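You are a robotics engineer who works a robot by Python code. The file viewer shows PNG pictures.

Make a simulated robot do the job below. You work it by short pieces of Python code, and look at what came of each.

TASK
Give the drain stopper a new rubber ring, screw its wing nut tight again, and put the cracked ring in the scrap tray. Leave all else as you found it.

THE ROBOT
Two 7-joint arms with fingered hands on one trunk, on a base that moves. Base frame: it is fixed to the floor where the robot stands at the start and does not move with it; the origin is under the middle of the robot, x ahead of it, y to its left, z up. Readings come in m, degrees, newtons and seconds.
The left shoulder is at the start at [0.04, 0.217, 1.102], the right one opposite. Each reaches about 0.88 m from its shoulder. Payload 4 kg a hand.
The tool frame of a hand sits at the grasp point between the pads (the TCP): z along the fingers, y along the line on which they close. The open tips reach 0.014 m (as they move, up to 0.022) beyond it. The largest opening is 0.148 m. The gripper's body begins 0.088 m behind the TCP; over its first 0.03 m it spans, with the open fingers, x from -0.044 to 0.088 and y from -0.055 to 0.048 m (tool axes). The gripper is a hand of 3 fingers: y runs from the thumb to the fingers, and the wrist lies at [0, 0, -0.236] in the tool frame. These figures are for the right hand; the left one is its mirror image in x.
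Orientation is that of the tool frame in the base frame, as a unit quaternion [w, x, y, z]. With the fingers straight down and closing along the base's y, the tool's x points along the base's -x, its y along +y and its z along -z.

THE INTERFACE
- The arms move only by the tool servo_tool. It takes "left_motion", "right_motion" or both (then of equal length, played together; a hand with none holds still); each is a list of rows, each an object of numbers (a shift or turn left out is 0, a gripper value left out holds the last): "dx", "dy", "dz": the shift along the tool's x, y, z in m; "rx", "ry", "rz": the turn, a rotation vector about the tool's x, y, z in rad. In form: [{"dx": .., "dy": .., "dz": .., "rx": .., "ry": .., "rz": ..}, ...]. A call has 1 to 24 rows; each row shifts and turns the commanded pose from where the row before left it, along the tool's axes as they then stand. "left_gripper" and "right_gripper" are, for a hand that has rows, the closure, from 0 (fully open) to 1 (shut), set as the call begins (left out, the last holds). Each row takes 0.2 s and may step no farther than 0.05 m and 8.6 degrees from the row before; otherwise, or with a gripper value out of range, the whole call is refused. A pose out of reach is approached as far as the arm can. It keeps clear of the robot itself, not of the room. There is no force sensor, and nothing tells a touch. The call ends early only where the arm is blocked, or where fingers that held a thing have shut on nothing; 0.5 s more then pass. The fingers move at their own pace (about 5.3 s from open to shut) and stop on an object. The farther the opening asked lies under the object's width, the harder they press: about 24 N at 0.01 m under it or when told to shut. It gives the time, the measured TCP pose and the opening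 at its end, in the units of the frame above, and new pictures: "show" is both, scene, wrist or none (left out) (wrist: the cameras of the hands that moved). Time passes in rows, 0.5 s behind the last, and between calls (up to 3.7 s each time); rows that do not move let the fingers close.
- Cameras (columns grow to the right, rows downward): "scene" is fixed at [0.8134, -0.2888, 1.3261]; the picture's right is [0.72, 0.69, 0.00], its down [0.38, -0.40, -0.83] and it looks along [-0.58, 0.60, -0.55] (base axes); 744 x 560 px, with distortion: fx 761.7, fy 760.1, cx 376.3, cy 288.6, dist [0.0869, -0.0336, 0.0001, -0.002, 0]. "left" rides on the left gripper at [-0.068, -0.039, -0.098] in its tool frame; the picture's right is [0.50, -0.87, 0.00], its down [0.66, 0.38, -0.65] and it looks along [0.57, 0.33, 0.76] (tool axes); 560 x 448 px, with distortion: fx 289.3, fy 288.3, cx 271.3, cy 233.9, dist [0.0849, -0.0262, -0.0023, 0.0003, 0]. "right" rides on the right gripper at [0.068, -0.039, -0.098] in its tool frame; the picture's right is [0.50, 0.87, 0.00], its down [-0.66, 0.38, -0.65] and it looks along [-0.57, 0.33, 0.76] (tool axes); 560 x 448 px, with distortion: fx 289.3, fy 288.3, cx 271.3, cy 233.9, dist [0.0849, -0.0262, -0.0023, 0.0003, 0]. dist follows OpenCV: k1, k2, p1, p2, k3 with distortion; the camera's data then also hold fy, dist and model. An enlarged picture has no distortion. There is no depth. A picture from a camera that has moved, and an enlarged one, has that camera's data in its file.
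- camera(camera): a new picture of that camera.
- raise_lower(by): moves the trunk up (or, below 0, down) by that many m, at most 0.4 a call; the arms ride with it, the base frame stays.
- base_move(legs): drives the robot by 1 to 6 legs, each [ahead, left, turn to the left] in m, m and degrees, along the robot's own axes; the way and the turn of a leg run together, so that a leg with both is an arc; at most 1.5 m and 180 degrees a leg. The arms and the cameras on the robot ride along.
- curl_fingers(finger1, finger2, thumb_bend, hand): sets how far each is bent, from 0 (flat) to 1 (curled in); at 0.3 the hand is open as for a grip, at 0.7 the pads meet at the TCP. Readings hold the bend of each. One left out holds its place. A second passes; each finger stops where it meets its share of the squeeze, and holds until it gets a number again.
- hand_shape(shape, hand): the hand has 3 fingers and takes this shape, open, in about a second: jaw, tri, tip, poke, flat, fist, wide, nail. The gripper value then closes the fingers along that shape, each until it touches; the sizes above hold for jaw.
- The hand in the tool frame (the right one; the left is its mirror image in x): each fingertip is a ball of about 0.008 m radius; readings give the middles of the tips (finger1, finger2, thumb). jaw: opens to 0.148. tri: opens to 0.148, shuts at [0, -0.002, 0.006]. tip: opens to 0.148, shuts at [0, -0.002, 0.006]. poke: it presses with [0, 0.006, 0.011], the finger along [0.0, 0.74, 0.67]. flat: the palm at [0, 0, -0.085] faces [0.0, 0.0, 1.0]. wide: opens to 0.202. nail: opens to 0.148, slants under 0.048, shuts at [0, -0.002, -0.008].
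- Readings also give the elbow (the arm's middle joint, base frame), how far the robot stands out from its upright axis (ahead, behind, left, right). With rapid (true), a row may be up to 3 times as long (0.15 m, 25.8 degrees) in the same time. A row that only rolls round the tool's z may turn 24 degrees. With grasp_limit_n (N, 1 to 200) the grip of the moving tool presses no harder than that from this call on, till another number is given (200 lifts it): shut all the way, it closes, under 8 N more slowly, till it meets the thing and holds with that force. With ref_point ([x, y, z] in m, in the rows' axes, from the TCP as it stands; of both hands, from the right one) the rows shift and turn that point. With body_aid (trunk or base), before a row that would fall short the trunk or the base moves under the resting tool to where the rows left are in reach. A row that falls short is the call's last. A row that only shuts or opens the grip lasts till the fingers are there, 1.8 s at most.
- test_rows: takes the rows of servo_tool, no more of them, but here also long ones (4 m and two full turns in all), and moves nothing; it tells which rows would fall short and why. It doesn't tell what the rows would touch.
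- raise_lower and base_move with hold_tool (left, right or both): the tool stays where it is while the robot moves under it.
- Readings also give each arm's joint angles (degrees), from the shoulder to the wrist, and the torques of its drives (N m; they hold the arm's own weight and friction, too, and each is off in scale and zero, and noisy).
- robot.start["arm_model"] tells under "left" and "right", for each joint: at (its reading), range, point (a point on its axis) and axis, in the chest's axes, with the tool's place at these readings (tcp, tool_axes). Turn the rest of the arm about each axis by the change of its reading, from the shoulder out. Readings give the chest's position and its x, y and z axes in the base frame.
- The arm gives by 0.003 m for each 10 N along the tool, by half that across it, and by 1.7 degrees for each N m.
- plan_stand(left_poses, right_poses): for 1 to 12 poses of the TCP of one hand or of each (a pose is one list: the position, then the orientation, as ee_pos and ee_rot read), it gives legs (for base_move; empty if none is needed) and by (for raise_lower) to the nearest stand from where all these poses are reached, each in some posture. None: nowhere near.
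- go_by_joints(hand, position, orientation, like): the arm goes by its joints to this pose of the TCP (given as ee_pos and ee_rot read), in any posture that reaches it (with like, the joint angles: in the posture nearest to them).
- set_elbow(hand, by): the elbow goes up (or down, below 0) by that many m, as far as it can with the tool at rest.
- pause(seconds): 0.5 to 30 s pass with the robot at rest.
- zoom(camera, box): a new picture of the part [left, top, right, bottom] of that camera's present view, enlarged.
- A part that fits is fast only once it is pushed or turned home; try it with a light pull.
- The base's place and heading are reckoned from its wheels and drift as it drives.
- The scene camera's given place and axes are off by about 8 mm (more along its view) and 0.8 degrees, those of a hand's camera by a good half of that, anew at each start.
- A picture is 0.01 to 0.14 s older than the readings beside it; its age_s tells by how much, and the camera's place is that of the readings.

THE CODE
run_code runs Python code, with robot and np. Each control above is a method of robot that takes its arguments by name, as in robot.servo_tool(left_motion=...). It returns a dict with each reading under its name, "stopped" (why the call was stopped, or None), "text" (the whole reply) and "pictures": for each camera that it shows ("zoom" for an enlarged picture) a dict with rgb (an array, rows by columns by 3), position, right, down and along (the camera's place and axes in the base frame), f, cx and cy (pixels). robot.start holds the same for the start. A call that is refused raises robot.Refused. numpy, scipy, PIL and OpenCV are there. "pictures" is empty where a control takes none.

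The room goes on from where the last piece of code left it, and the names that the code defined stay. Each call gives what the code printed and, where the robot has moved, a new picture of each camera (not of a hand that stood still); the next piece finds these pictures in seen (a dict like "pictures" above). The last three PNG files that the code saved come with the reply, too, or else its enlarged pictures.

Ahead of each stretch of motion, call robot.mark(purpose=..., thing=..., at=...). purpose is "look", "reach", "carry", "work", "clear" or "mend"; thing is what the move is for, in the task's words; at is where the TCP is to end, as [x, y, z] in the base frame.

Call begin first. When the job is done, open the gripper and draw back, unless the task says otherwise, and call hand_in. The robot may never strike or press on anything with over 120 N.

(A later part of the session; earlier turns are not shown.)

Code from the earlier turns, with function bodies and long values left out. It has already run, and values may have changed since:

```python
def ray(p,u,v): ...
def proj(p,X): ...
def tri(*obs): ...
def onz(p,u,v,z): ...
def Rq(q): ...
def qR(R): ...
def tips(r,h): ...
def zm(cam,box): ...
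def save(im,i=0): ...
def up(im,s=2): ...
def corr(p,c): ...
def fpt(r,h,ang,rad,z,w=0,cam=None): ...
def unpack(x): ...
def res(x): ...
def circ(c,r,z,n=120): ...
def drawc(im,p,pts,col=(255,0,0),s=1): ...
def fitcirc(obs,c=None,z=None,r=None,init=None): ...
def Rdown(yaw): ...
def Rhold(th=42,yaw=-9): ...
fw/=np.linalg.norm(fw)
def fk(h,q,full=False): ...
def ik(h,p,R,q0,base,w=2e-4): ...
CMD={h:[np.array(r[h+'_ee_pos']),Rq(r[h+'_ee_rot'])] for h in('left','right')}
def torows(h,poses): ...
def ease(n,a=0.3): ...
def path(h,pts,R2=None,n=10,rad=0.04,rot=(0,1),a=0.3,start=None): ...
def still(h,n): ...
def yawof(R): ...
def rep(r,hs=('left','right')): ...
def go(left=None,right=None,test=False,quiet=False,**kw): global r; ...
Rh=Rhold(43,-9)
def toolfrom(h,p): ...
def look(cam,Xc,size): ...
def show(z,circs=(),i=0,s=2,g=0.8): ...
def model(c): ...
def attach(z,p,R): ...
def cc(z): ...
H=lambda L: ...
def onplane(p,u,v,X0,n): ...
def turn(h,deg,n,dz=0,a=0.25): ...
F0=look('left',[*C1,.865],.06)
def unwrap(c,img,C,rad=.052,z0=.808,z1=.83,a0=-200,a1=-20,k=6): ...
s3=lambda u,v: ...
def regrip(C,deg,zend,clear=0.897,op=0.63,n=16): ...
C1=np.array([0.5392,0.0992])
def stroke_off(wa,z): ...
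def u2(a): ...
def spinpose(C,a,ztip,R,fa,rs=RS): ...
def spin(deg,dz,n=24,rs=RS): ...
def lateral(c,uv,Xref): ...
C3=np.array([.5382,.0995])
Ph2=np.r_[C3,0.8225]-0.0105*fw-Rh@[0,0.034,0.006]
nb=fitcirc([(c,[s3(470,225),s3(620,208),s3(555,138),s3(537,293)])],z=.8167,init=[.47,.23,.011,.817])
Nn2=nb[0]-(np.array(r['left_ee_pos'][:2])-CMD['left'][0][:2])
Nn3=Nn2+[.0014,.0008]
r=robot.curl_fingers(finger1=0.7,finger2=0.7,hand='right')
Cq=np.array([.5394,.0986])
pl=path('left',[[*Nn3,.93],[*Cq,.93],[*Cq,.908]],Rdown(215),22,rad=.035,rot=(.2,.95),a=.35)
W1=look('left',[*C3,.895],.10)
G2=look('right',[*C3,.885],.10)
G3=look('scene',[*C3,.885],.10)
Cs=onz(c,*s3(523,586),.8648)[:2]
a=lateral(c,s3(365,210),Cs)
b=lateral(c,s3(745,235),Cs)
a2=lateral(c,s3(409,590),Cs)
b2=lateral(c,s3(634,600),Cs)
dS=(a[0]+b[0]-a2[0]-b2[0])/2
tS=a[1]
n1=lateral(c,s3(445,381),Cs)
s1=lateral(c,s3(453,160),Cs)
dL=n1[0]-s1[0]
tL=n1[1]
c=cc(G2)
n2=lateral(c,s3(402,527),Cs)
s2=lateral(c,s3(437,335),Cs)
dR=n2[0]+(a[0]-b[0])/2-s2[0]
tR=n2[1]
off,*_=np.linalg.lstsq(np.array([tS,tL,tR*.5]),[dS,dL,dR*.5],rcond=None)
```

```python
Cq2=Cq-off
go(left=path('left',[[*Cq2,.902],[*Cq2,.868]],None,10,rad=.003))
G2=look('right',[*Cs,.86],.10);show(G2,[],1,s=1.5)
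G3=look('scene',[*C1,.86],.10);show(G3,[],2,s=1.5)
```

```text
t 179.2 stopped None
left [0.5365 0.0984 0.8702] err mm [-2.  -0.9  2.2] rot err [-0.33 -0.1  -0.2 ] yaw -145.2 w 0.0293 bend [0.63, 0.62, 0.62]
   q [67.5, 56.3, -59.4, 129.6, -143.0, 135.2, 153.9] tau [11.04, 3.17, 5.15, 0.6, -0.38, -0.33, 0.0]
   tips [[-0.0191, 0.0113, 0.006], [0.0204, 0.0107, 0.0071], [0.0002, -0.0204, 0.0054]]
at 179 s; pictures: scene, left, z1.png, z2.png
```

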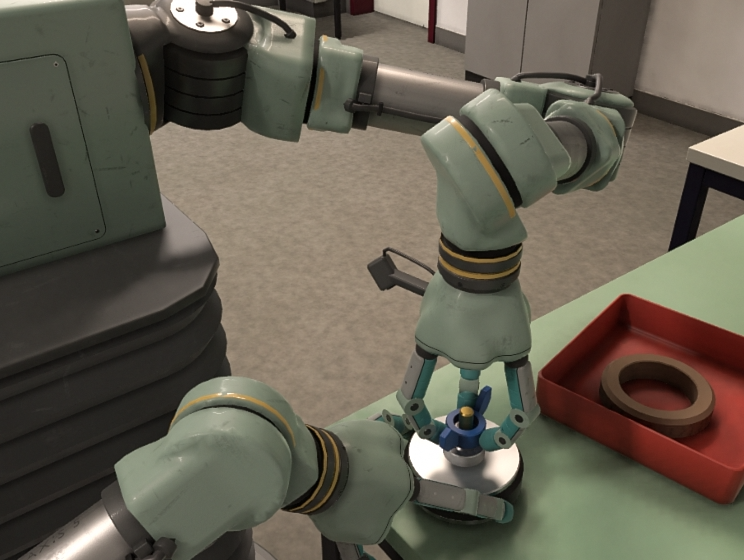

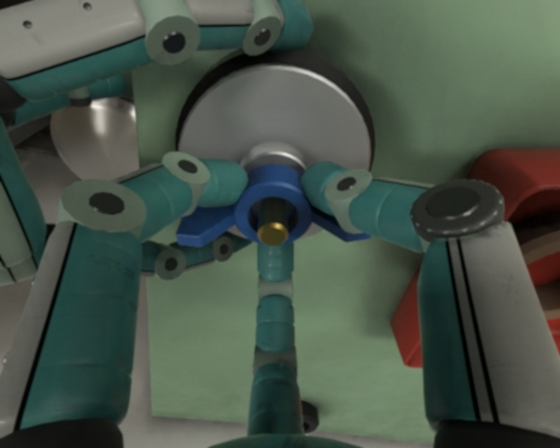

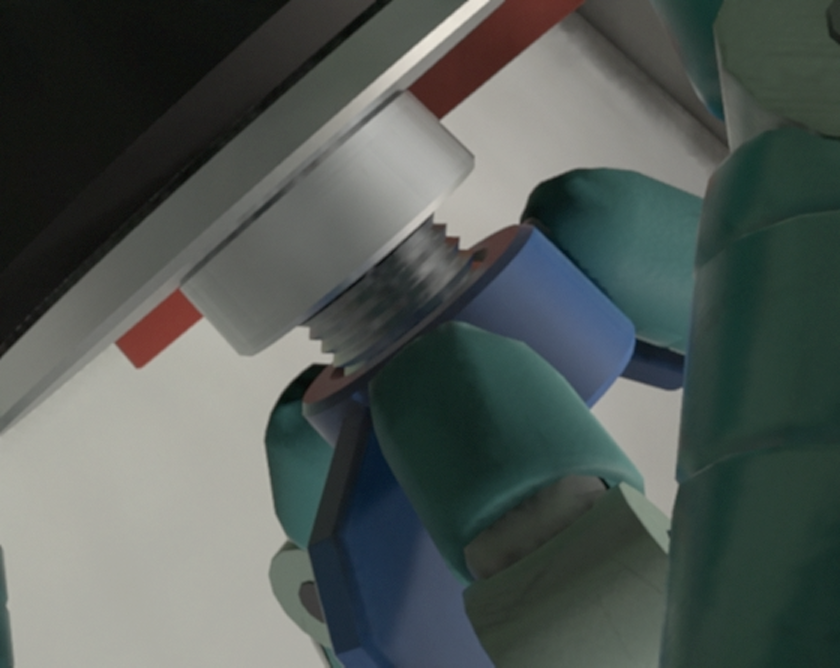

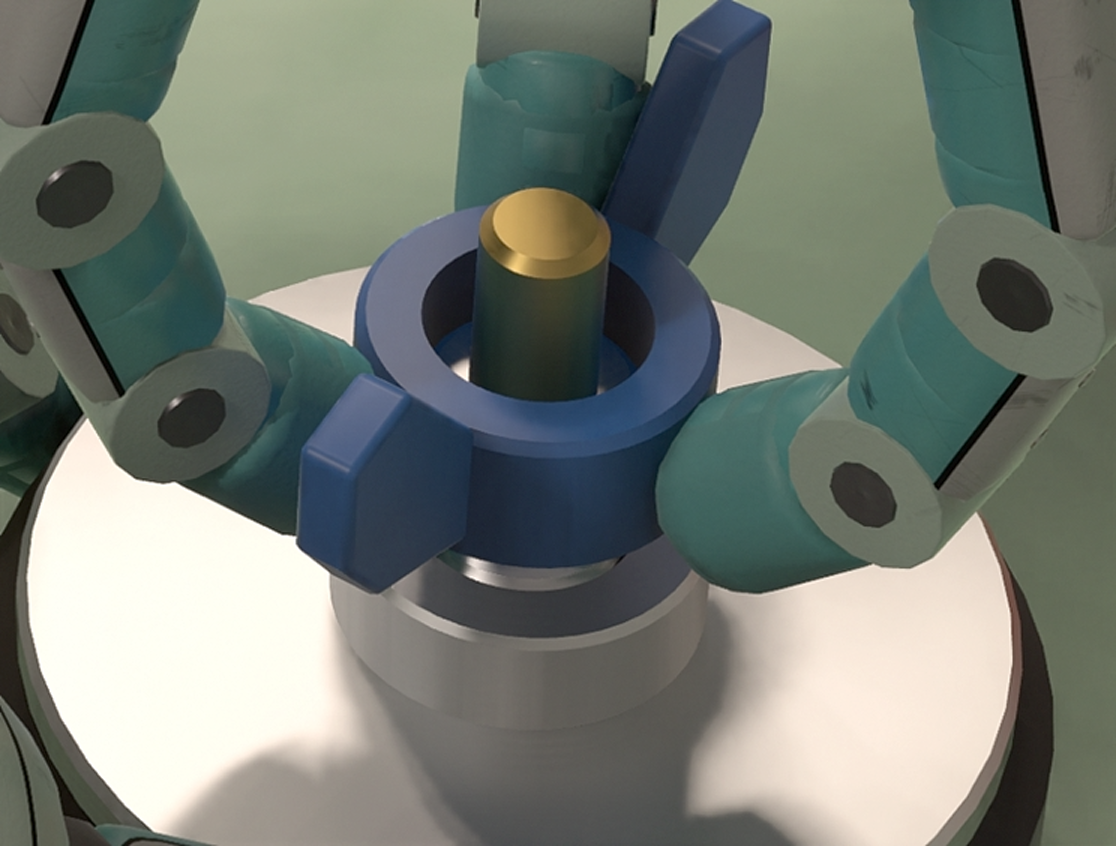

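```python
robot.mark(purpose='work',thing='wing nut',at=[float(Cq2[0]),float(Cq2[1]),0.867])
ps=turn('left',-177,13,dz=-.0012);ps=[(p+np.array([0,.0006,0])*min(1,(i+1)/6),R_) for i,(p,R_) in enumerate(ps)]
go(left=ps);rep(r,['right'])
G2=look('right',[*Cs,.86],.10);show(G2,[],1,s=1.5)
G3=look('scene',[*C1,.86],.10);show(G3,[],2,s=1.5)
F5=look('left',[*Cs,.87],.07);show(F5,[],0,s=1.5)
```

```text
t 182.6 stopped None
left [0.5382 0.0984 0.8696] err mm [-0.3 -1.5  2.8] rot err [-0.07 -0.15 -0.3 ] yaw 37.7 w 0.029 bend [0.63, 0.62, 0.62]
   q [90.1, 59.6, -88.8, 129.4, -125.3, 110.8, -8.5] tau [11.85, 0.14, 4.83, 0.38, -0.01, 0.62, -0.03]
   tips [[-0.0191, 0.0113, 0.006], [0.0204, 0.0107, 0.0071], [0.0005, -0.0222, 0.0057]]
t 182.6 stopped None
right [0.5309 0.0643 0.8046] err mm [-1.3  3.2  3.4] rot err [ 0.13 -0.43  0.19] yaw -8.4 w 0.1108 bend [0.39, 0.4, 0.31]
   q [52.8, 3.1, -71.6, 102.4, -142.8, 74.3, 154.3] tau [15.18, -2.24, 5.4, 1.96, -0.03, 0.43, 0.14]
   tips [[0.0576, 0.0302, 0.0113], [-0.0558, 0.0295, 0.0103], [0.0005, -0.0817, 0.0062]]
at 183 s; pictures: scene, left, z1.png, z2.png, z0.png
```

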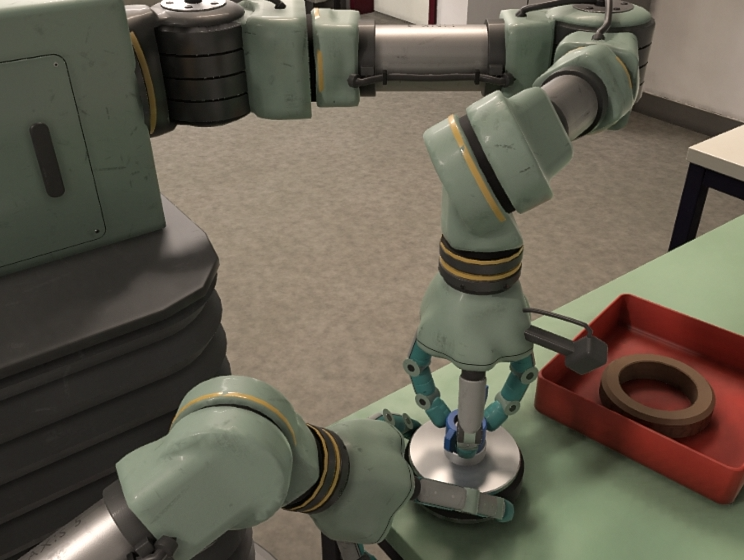

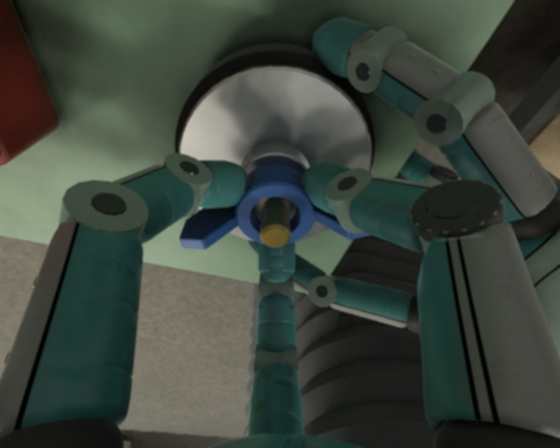

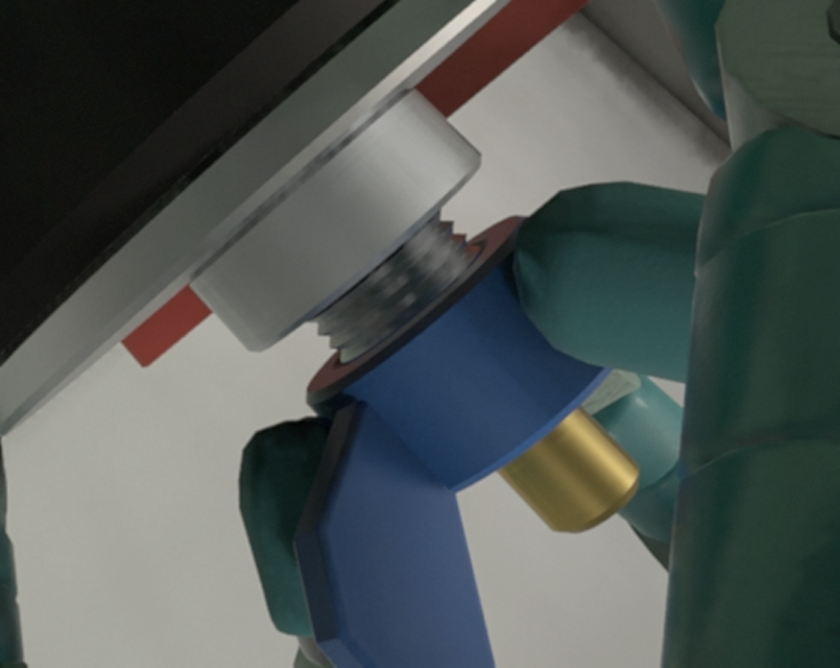

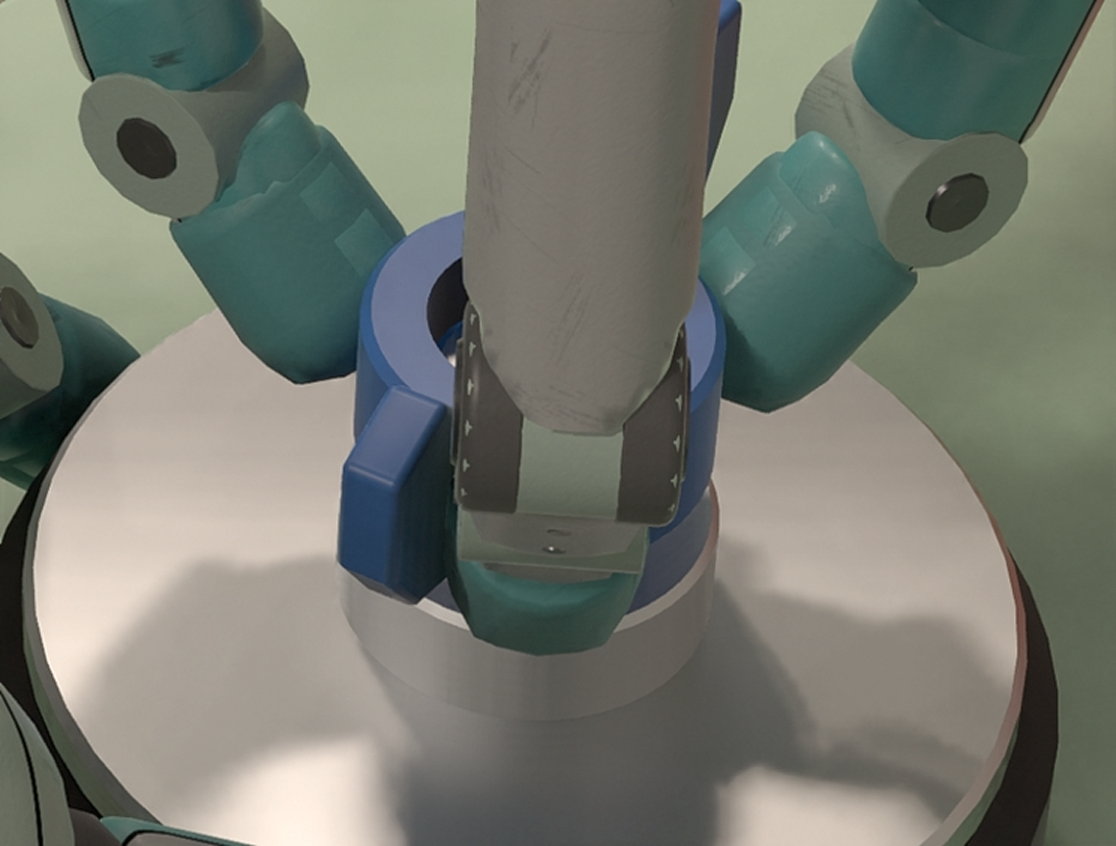

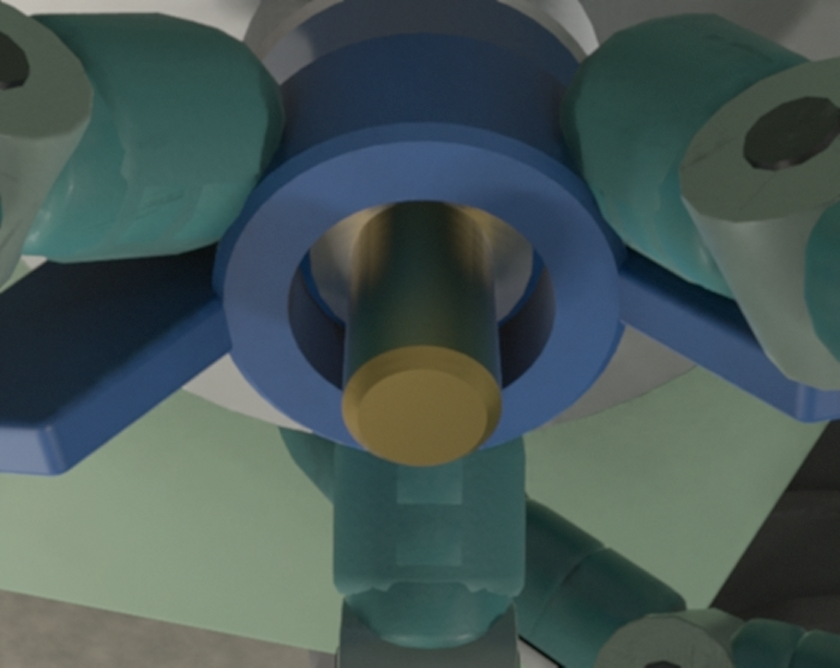

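```python
CS=np.array([.5387,.0992]);R=CMD['left'][1];fa=yawof(R)+270
SP=dict(a=fa+3,z=.8758)
robot.mark(purpose='work',thing='wing nut',at=[float(v) for v in spinpose(CS,fa-1185,.869,R,fa)[0]])
p0=spinpose(CS,SP['a'],SP['z'],R,fa,.031)[0]
go(left=still('left',4)+path('left',[p0],None,8),left_gripper=0.351,quiet=True)
spin(-585,-.0033,rs=.031);rep(r,['right']);print(tips(r,'left'))
G2=look('right',[*Cs,.86],.10);show(G2,[],1,s=1.5)
G3=look('scene',[*C1,.86],.10);show(G3,[],2,s=1.5)
```

```text
t 192.0 stopped None
left [0.5042 0.1744 0.8799] err mm [-2.2  0.1  1.4] rot err [ 0.18  0.18 -0.19] yaw 37.8 w 0.0944 bend [0.44, 0.44, 0.45]
   q [92.9, 74.2, -89.2, 134.7, -123.9, 112.7, -18.6] tau [9.85, -1.94, 6.35, 0.01, -0.15, -0.27, 0.09]
   tips [[-0.048, 0.0278, 0.0053], [0.0476, 0.0281, 0.0059], [0.0003, -0.0541, 0.0063]]
t 192.0 stopped None
right [0.5321 0.0624 0.8048] err mm [-0.1  1.3  3.6] rot err [ 0.02 -0.48  0.04] yaw -8.5 w 0.1103 bend [0.39, 0.4, 0.31]
   q [52.9, 3.3, -71.4, 102.6, -142.7, 74.4, 154.3] tau [14.65, -2.76, 5.0, 2.46, 0.13, 0.25, 0.14]
   tips [[0.0576, 0.0302, 0.0113], [-0.0558, 0.0295, 0.0103], [0.0005, -0.0817, 0.0062]]
[[0.5251 0.2258 0.8747]
 [0.4493 0.1674 0.8742]
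 [0.5371 0.1315 0.8734]]
at 192 s; pictures: scene, left, z1.png, z2.png
```

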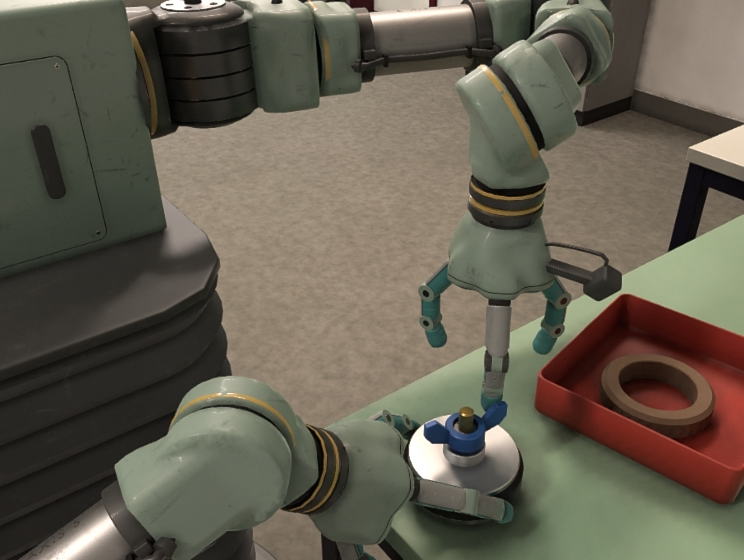

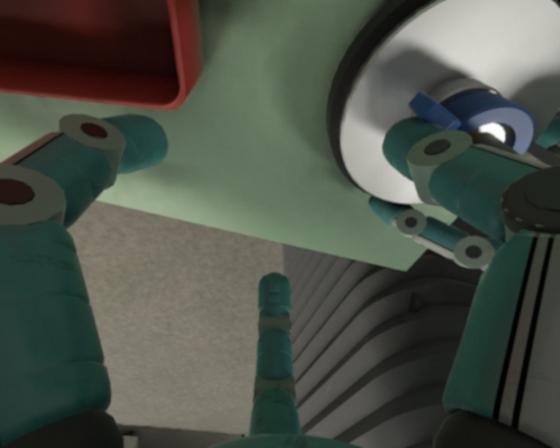

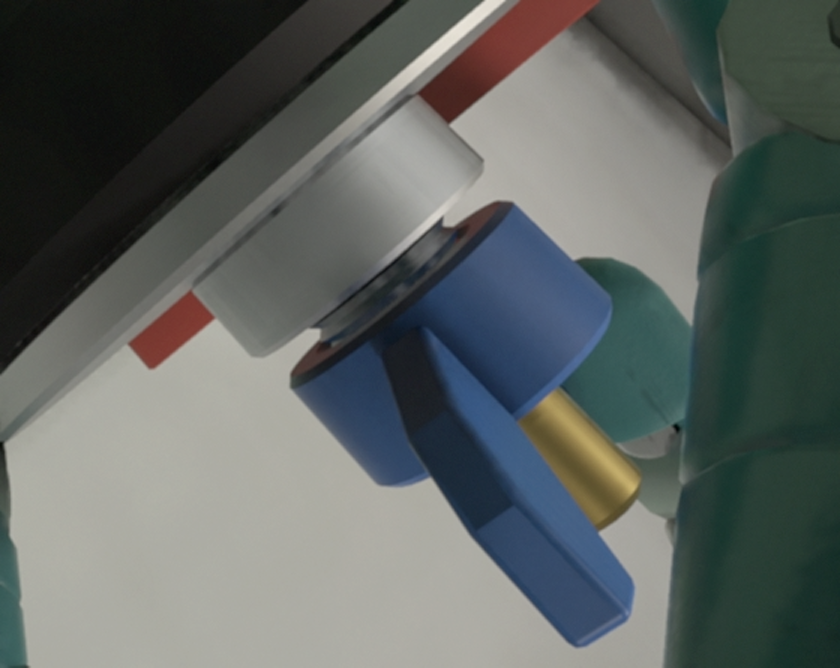

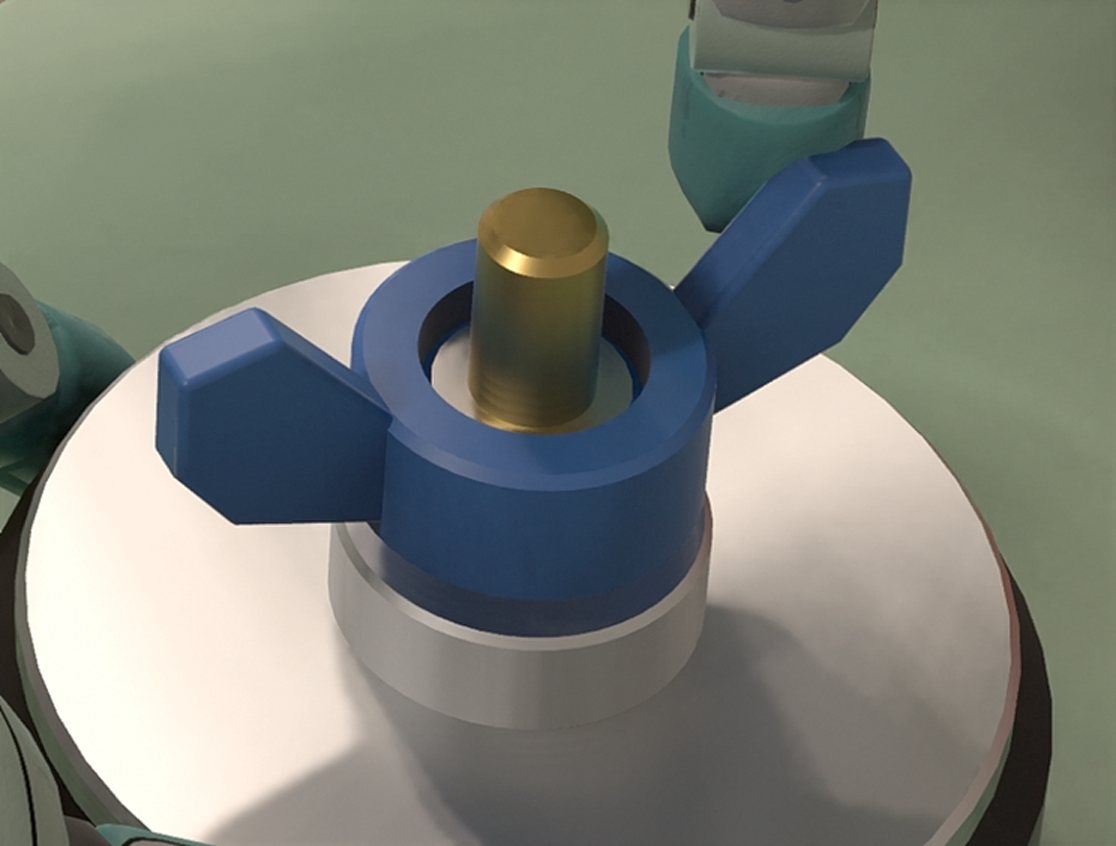

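```python
spin(-590,-.0033,rs=.031);rep(r,['right']);print(tips(r,'left'))
G2=look('right',[*Cs,.86],.10);show(G2,[],1,s=1.5)
G3=look('scene',[*C1,.86],.10);show(G3,[],2,s=1.5)
W1=look('left',[*Cs,.87],.12);show(W1,[],0,s=1.5)
```

```text
t 197.5 stopped None
left [0.4787 0.125  0.8751] err mm [-0.4 -0.1 -0.1] rot err [ 0.22  0.07 -0.08] yaw 37.9 w 0.0968 bend [0.44, 0.44, 0.44]
   q [89.0, 67.0, -86.0, 141.8, -124.9, 112.9, -4.4] tau [10.05, 0.16, 4.99, 0.56, 0.33, 0.37, -0.03]
   tips [[-0.048, 0.0278, 0.0053], [0.0476, 0.0281, 0.0059], [-0.001, -0.0579, 0.0058]]
t 197.5 stopped None
right [0.5318 0.0621 0.8048] err mm [-0.4  1.   3.6] rot err [ 0.03 -0.42  0.19] yaw -8.4 w 0.1102 bend [0.39, 0.4, 0.31]
   q [52.7, 3.3, -71.5, 102.6, -142.7, 74.2, 154.2] tau [15.08, -3.39, 5.31, 1.85, -0.07, 0.23, 0.18]
   tips [[0.0576, 0.0302, 0.0113], [-0.0558, 0.0295, 0.0103], [0.0005, -0.0817, 0.0062]]
[[0.4995 0.1764 0.87  ]
 [0.4239 0.1179 0.8692]
 [0.5151 0.08   0.8691]]
at 198 s; pictures: scene, left, z1.png, z2.png, z0.png
```

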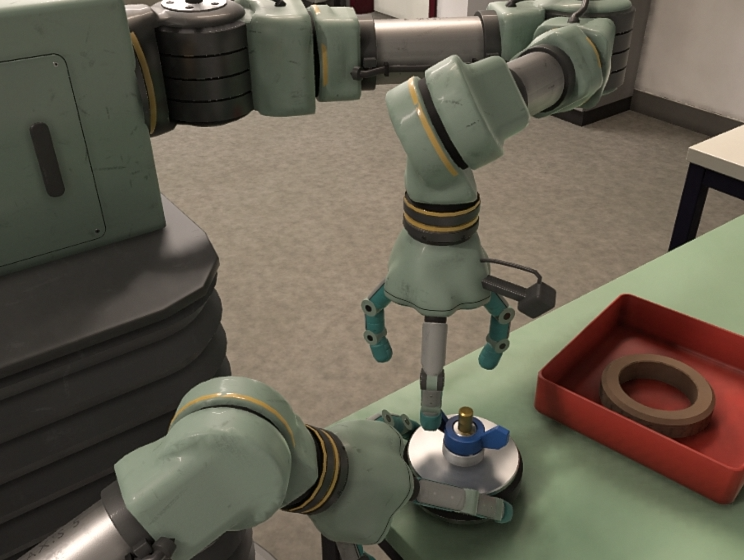

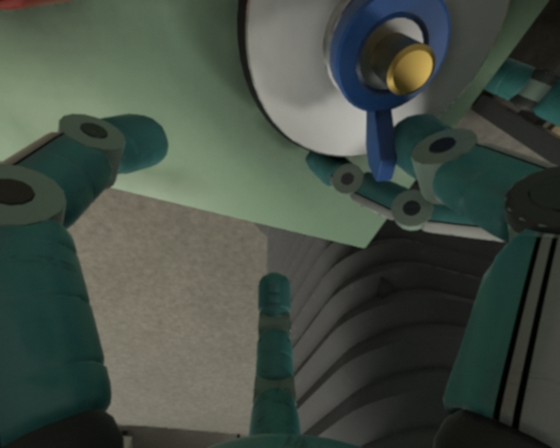

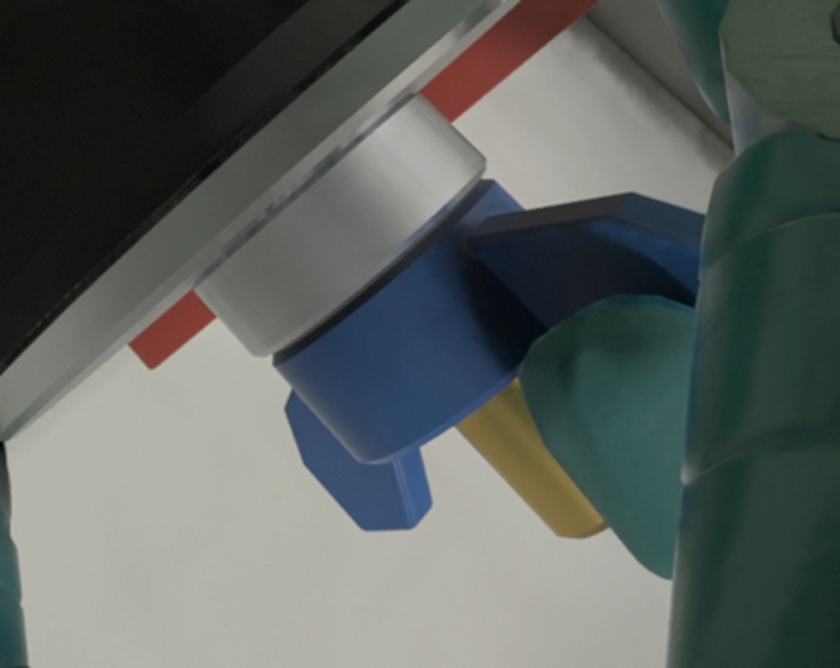

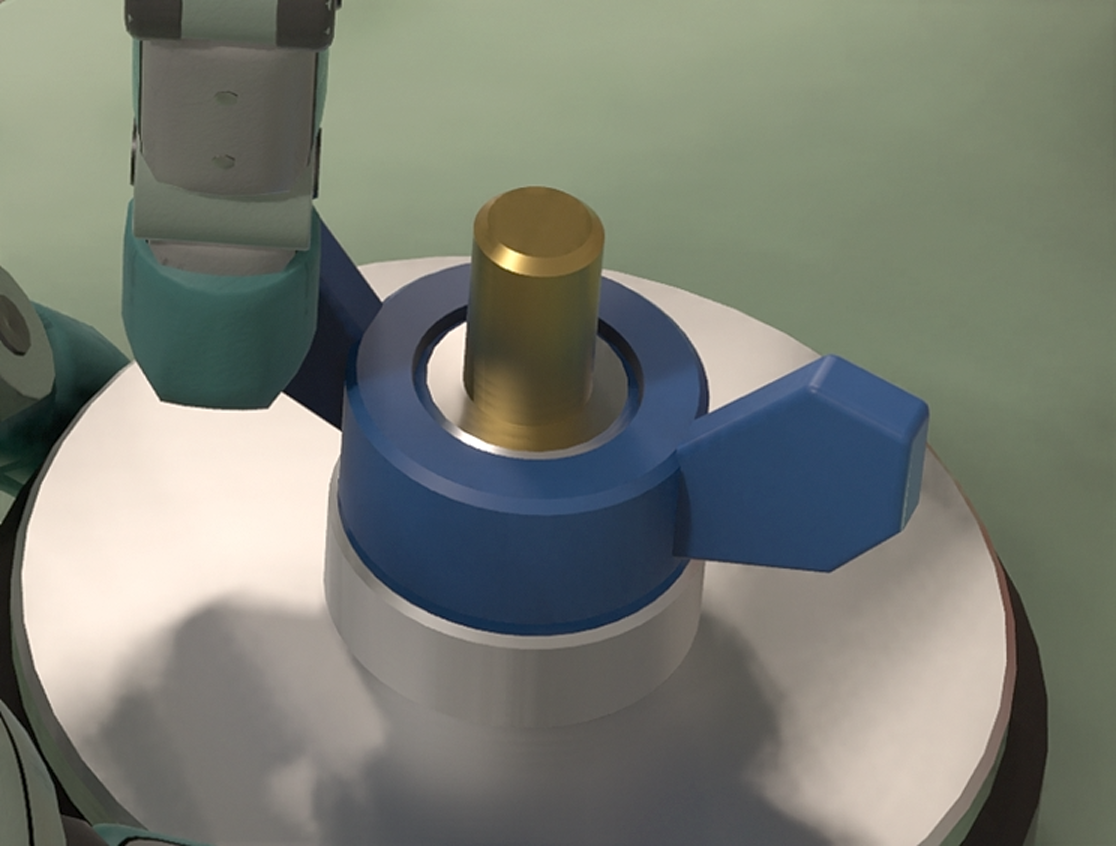

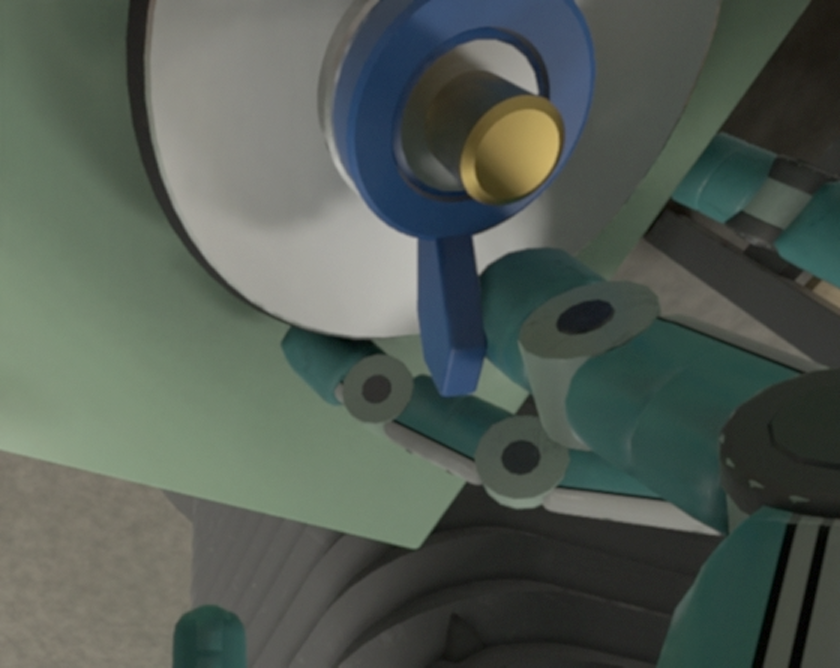

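```python
c=cc(G3);st=onz(c,*s3(540,221),.885);nt=onz(c,*s3(529,380),.8656);b=onz(c,*s3(912,419),.880);w1=np.degrees(np.arctan2(*(b-nt)[[1,0]]));print(st,nt,b,w1)
c=cc(W1);st2=onz(c,*s3(516,156),.885);b=onz(c,*s3(460,372),.880);w2=np.degrees(np.arctan2(*(st2-b)[[1,0]]));print(st2,b,w2)
wa=(w1+w2)/2;assert 0<wa<25
Ct=np.array([.5378,.0989])
robot.mark(purpose='reach',thing='wing nut',at=[float(Ct[0]),float(Ct[1]),0.863])
p=CMD['left'][0]
pl=path('left',[p+[.001,-.004,.033],[*Ct,.908],[*Ct,.899]],Rdown(wa+122),18,rad=.015,rot=(.17,1),a=.2)
print(max(np.degrees(abs(w['rz'])) for w in torows('left',pl)))
go(left=pl,left_gripper=0.65)
W1=look('left',[*Ct,.87],.12);show(W1,[(r['left_ee_pos'],.005,.885),(r['left_ee_pos'],.0162,.8656)],0,s=1.5)
```

```text
[0.5364 0.0977 0.885 ] [0.5368 0.0972 0.8656] [0.5737 0.1048 0.88  ] 11.617430277706937
[0.5375 0.0972 0.885 ] [0.5066 0.0902 0.88  ] 12.784616729282027
7.526316301058981
t 201.8 stopped None
left [0.5369 0.0986 0.9003] err mm [-0.9 -0.3  1.3] rot err [0.24 0.27 0.  ] yaw 134.2 w 0.0516 bend [0.56, 0.56, 0.56]
   q [83.2, 58.4, -73.5, 129.0, -130.2, 125.6, 80.4] tau [11.71, 0.89, 6.13, 0.25, 0.07, -0.09, 0.07]
   tips [[-0.0285, 0.0172, 0.0064], [0.0294, 0.0166, 0.0065], [-0.0009, -0.034, 0.0061]]
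at 202 s; pictures: scene, left, z0.png
```

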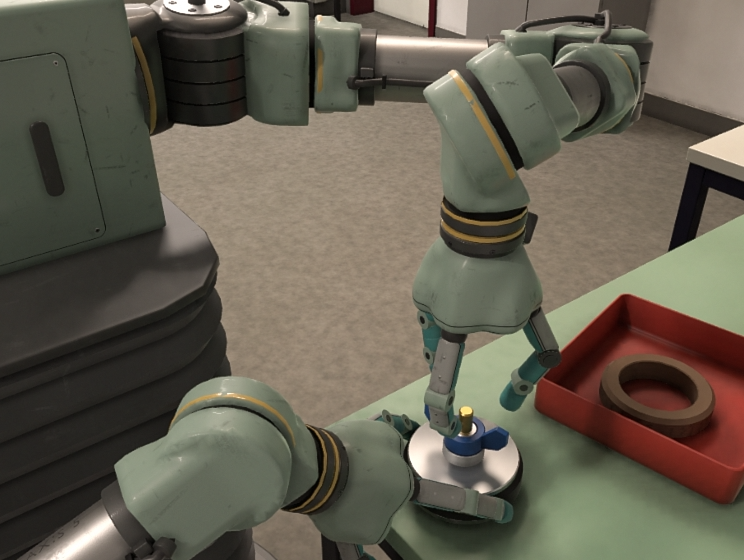

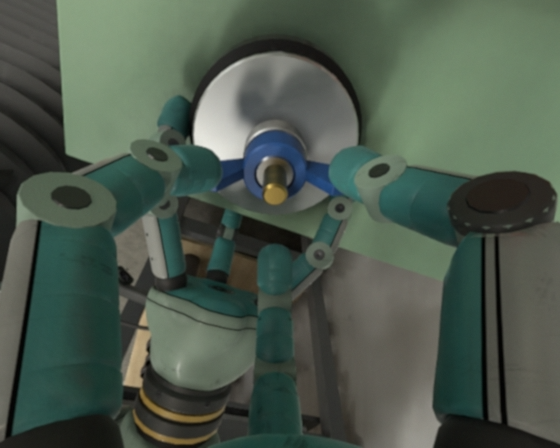

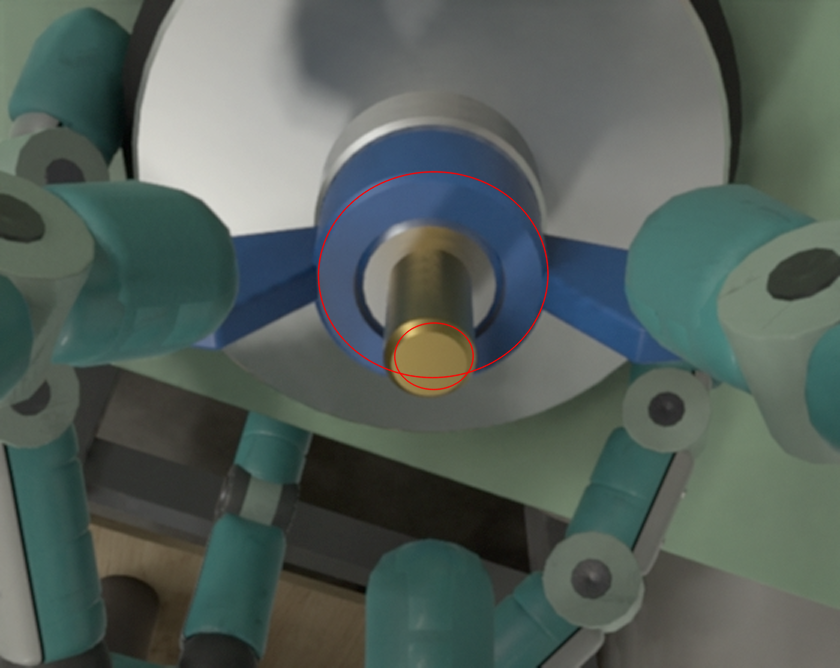

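```python
Ct=Ct+[-.0002,-.0007]
go(left=path('left',[[*Ct,.8628]],None,5),left_gripper=0.675,quiet=True)
assert abs(r['left_ee_pos'][2]-.864)<.003
go(left=still('left',5),left_gripper=0.9,grasp_limit_n=20)
robot.mark(purpose='work',thing='wing nut',at=[float(Ct[0]),float(Ct[1]),0.861])
ps=turn('left',-95,10);ps=[(p+np.array([0,0,-.0065])*min(1,(i+1)/5),R_) for i,(p,R_) in enumerate(ps)]
go(left=ps);rep(r,['right'])
T1=look('right',[*Ct,.835],.14);show(T1,[],1,s=1.8,g=.6)
G3=look('scene',[*C1,.85],.13);show(G3,[],2,s=1.5,g=.6)
F5=look('left',[*Ct,.865],.06);save(np.hstack([show(F0,i=None,s=1.5),show(F5,i=None,s=1.5)]),0)
```

```text
t 204.9 stopped None
left [0.5357 0.0978 0.8638] err mm [-1.9 -0.4  1. ] rot err [0.09 0.21 0.15] yaw 134.4 w 0.0296 bend [0.63, 0.62, 0.62]
   q [77.8, 58.6, -74.7, 129.4, -133.4, 121.1, 82.5] tau [12.71, 1.11, 6.24, 1.33, 0.13, 0.03, 0.0]
   tips [[-0.0197, 0.0111, 0.0054], [0.0201, 0.0116, 0.0064], [0.0002, -0.0212, 0.0053]]
t 207.4 stopped None
left [0.5383 0.0968 0.8608] err mm [ 0.7 -1.4  4.5] rot err [-0.   -0.    0.31] yaw 39.5 w 0.0301 bend [0.64, 0.62, 0.62]
   q [88.6, 59.5, -89.1, 129.4, -126.3, 109.6, -6.1] tau [8.65, 0.21, 2.69, 1.38, 0.57, 0.39, -0.06]
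   tips [[-0.0177, 0.0101, 0.0048], [0.0195, 0.0105, 0.0053], [0.0002, -0.0211, 0.0052]]
t 207.4 stopped None
right [0.5315 0.0621 0.8048] err mm [-0.7  1.   3.6] rot err [ 0.03 -0.42  0.19] yaw -8.4 w 0.1098 bend [0.39, 0.4, 0.31]
   q [52.7, 3.2, -71.6, 102.4, -142.8, 74.2, 154.1] tau [15.15, -3.23, 5.33, 2.31, -0.13, 0.16, 0.22]
   tips [[0.0568, 0.029, 0.0099], [-0.0558, 0.0295, 0.0103], [0.0005, -0.0817, 0.0062]]
at 207 s; pictures: scene, left, z1.png, z2.png, z0.png
```

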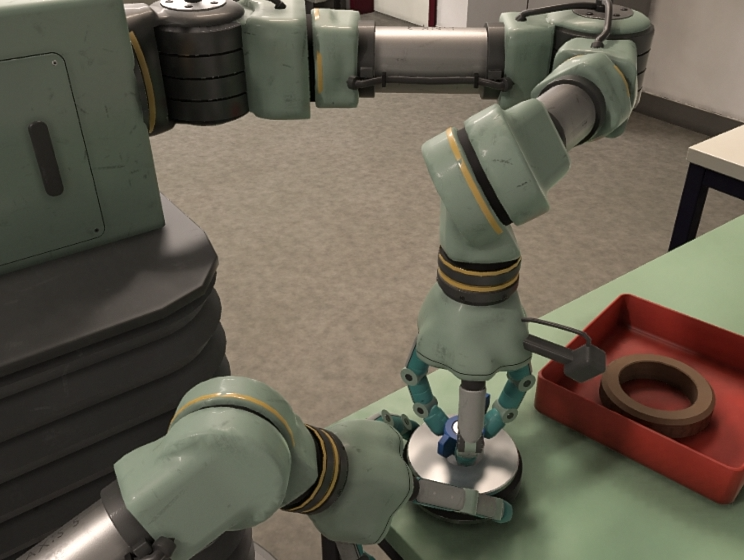

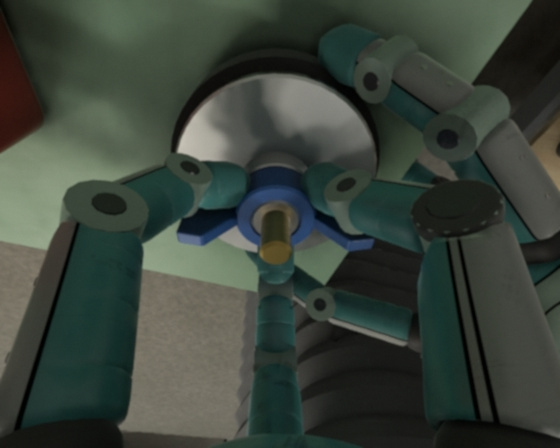

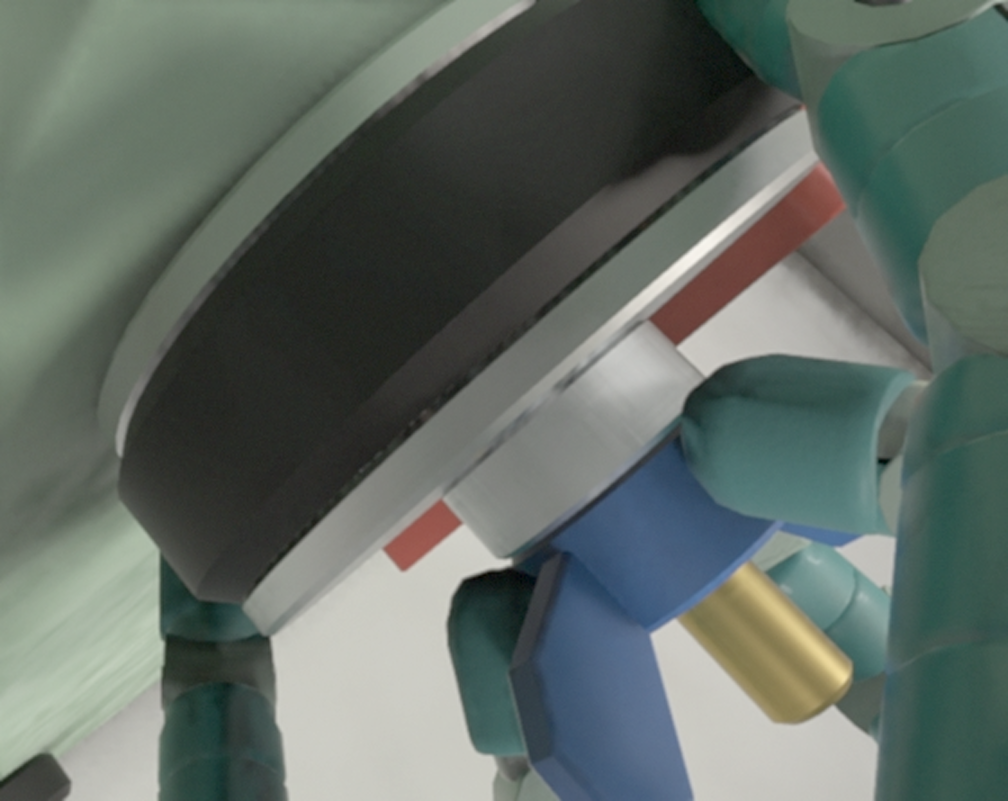

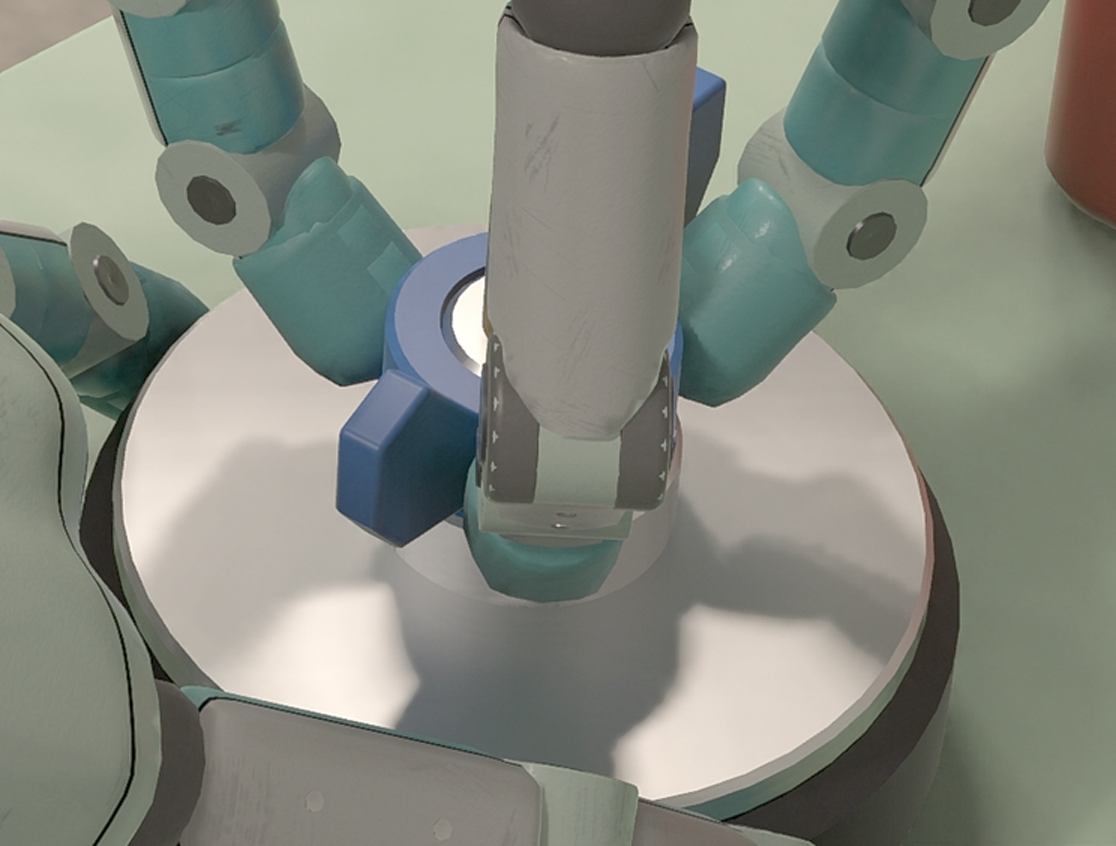

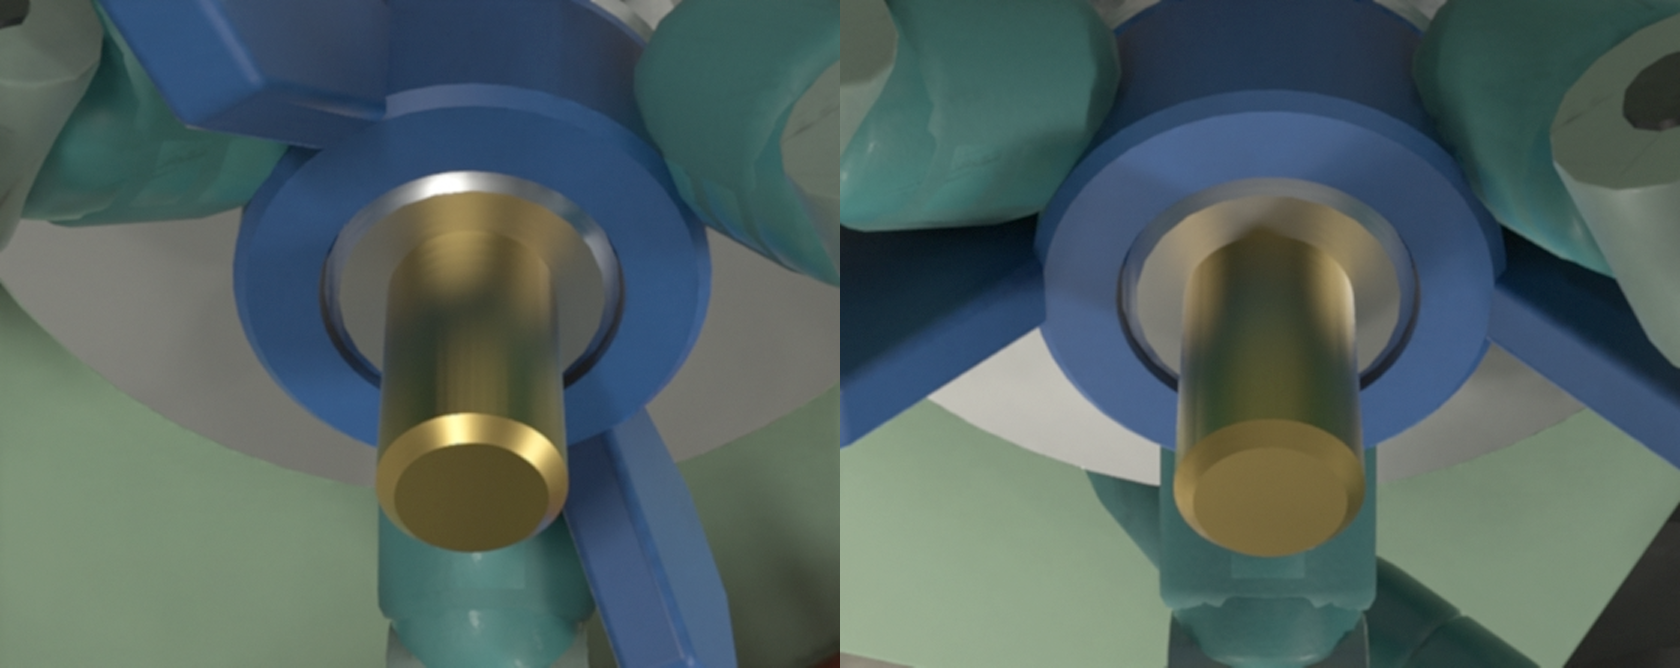

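```python
go(left=turn('left',-25,6));rep(r,['right'])
T2=look('right',[*Ct,.835],.14);show(T2,[],1,s=1.8,g=.6)
G4=look('scene',[*C1,.85],.13);show(G4,[],2,s=1.5,g=.6)
F6=look('left',[*Ct,.865],.06);save(np.hstack([show(F5,i=None,s=1.5),show(F6,i=None,s=1.5)]),0)
```

```text
t 209.4 stopped None
left [0.5384 0.0967 0.8607] err mm [ 0.8 -1.5  4.4] rot err [-0.24  0.09  0.28] yaw 14.5 w 0.03 bend [0.64, 0.62, 0.62]
   q [91.2, 59.5, -92.5, 129.2, -124.6, 107.1, -30.1] tau [9.52, -0.47, 3.21, 0.68, 0.12, 0.39, -0.15]
   tips [[-0.0163, 0.0133, 0.0037], [0.021, 0.0095, 0.0042], [0.0002, -0.0211, 0.0052]]
t 209.4 stopped None
right [0.5307 0.0618 0.8048] err mm [-1.5  0.7  3.6] rot err [ 0.02 -0.53  0.14] yaw -8.3 w 0.1099 bend [0.39, 0.4, 0.31]
   q [52.7, 3.2, -71.7, 102.4, -142.9, 74.2, 154.2] tau [15.56, -2.98, 5.81, 1.59, -0.16, 0.17, 0.19]
   tips [[0.0568, 0.029, 0.0099], [-0.0558, 0.0295, 0.0103], [0.0005, -0.0817, 0.0062]]
at 209 s; pictures: scene, left, z1.png, z2.png, z0.png
```

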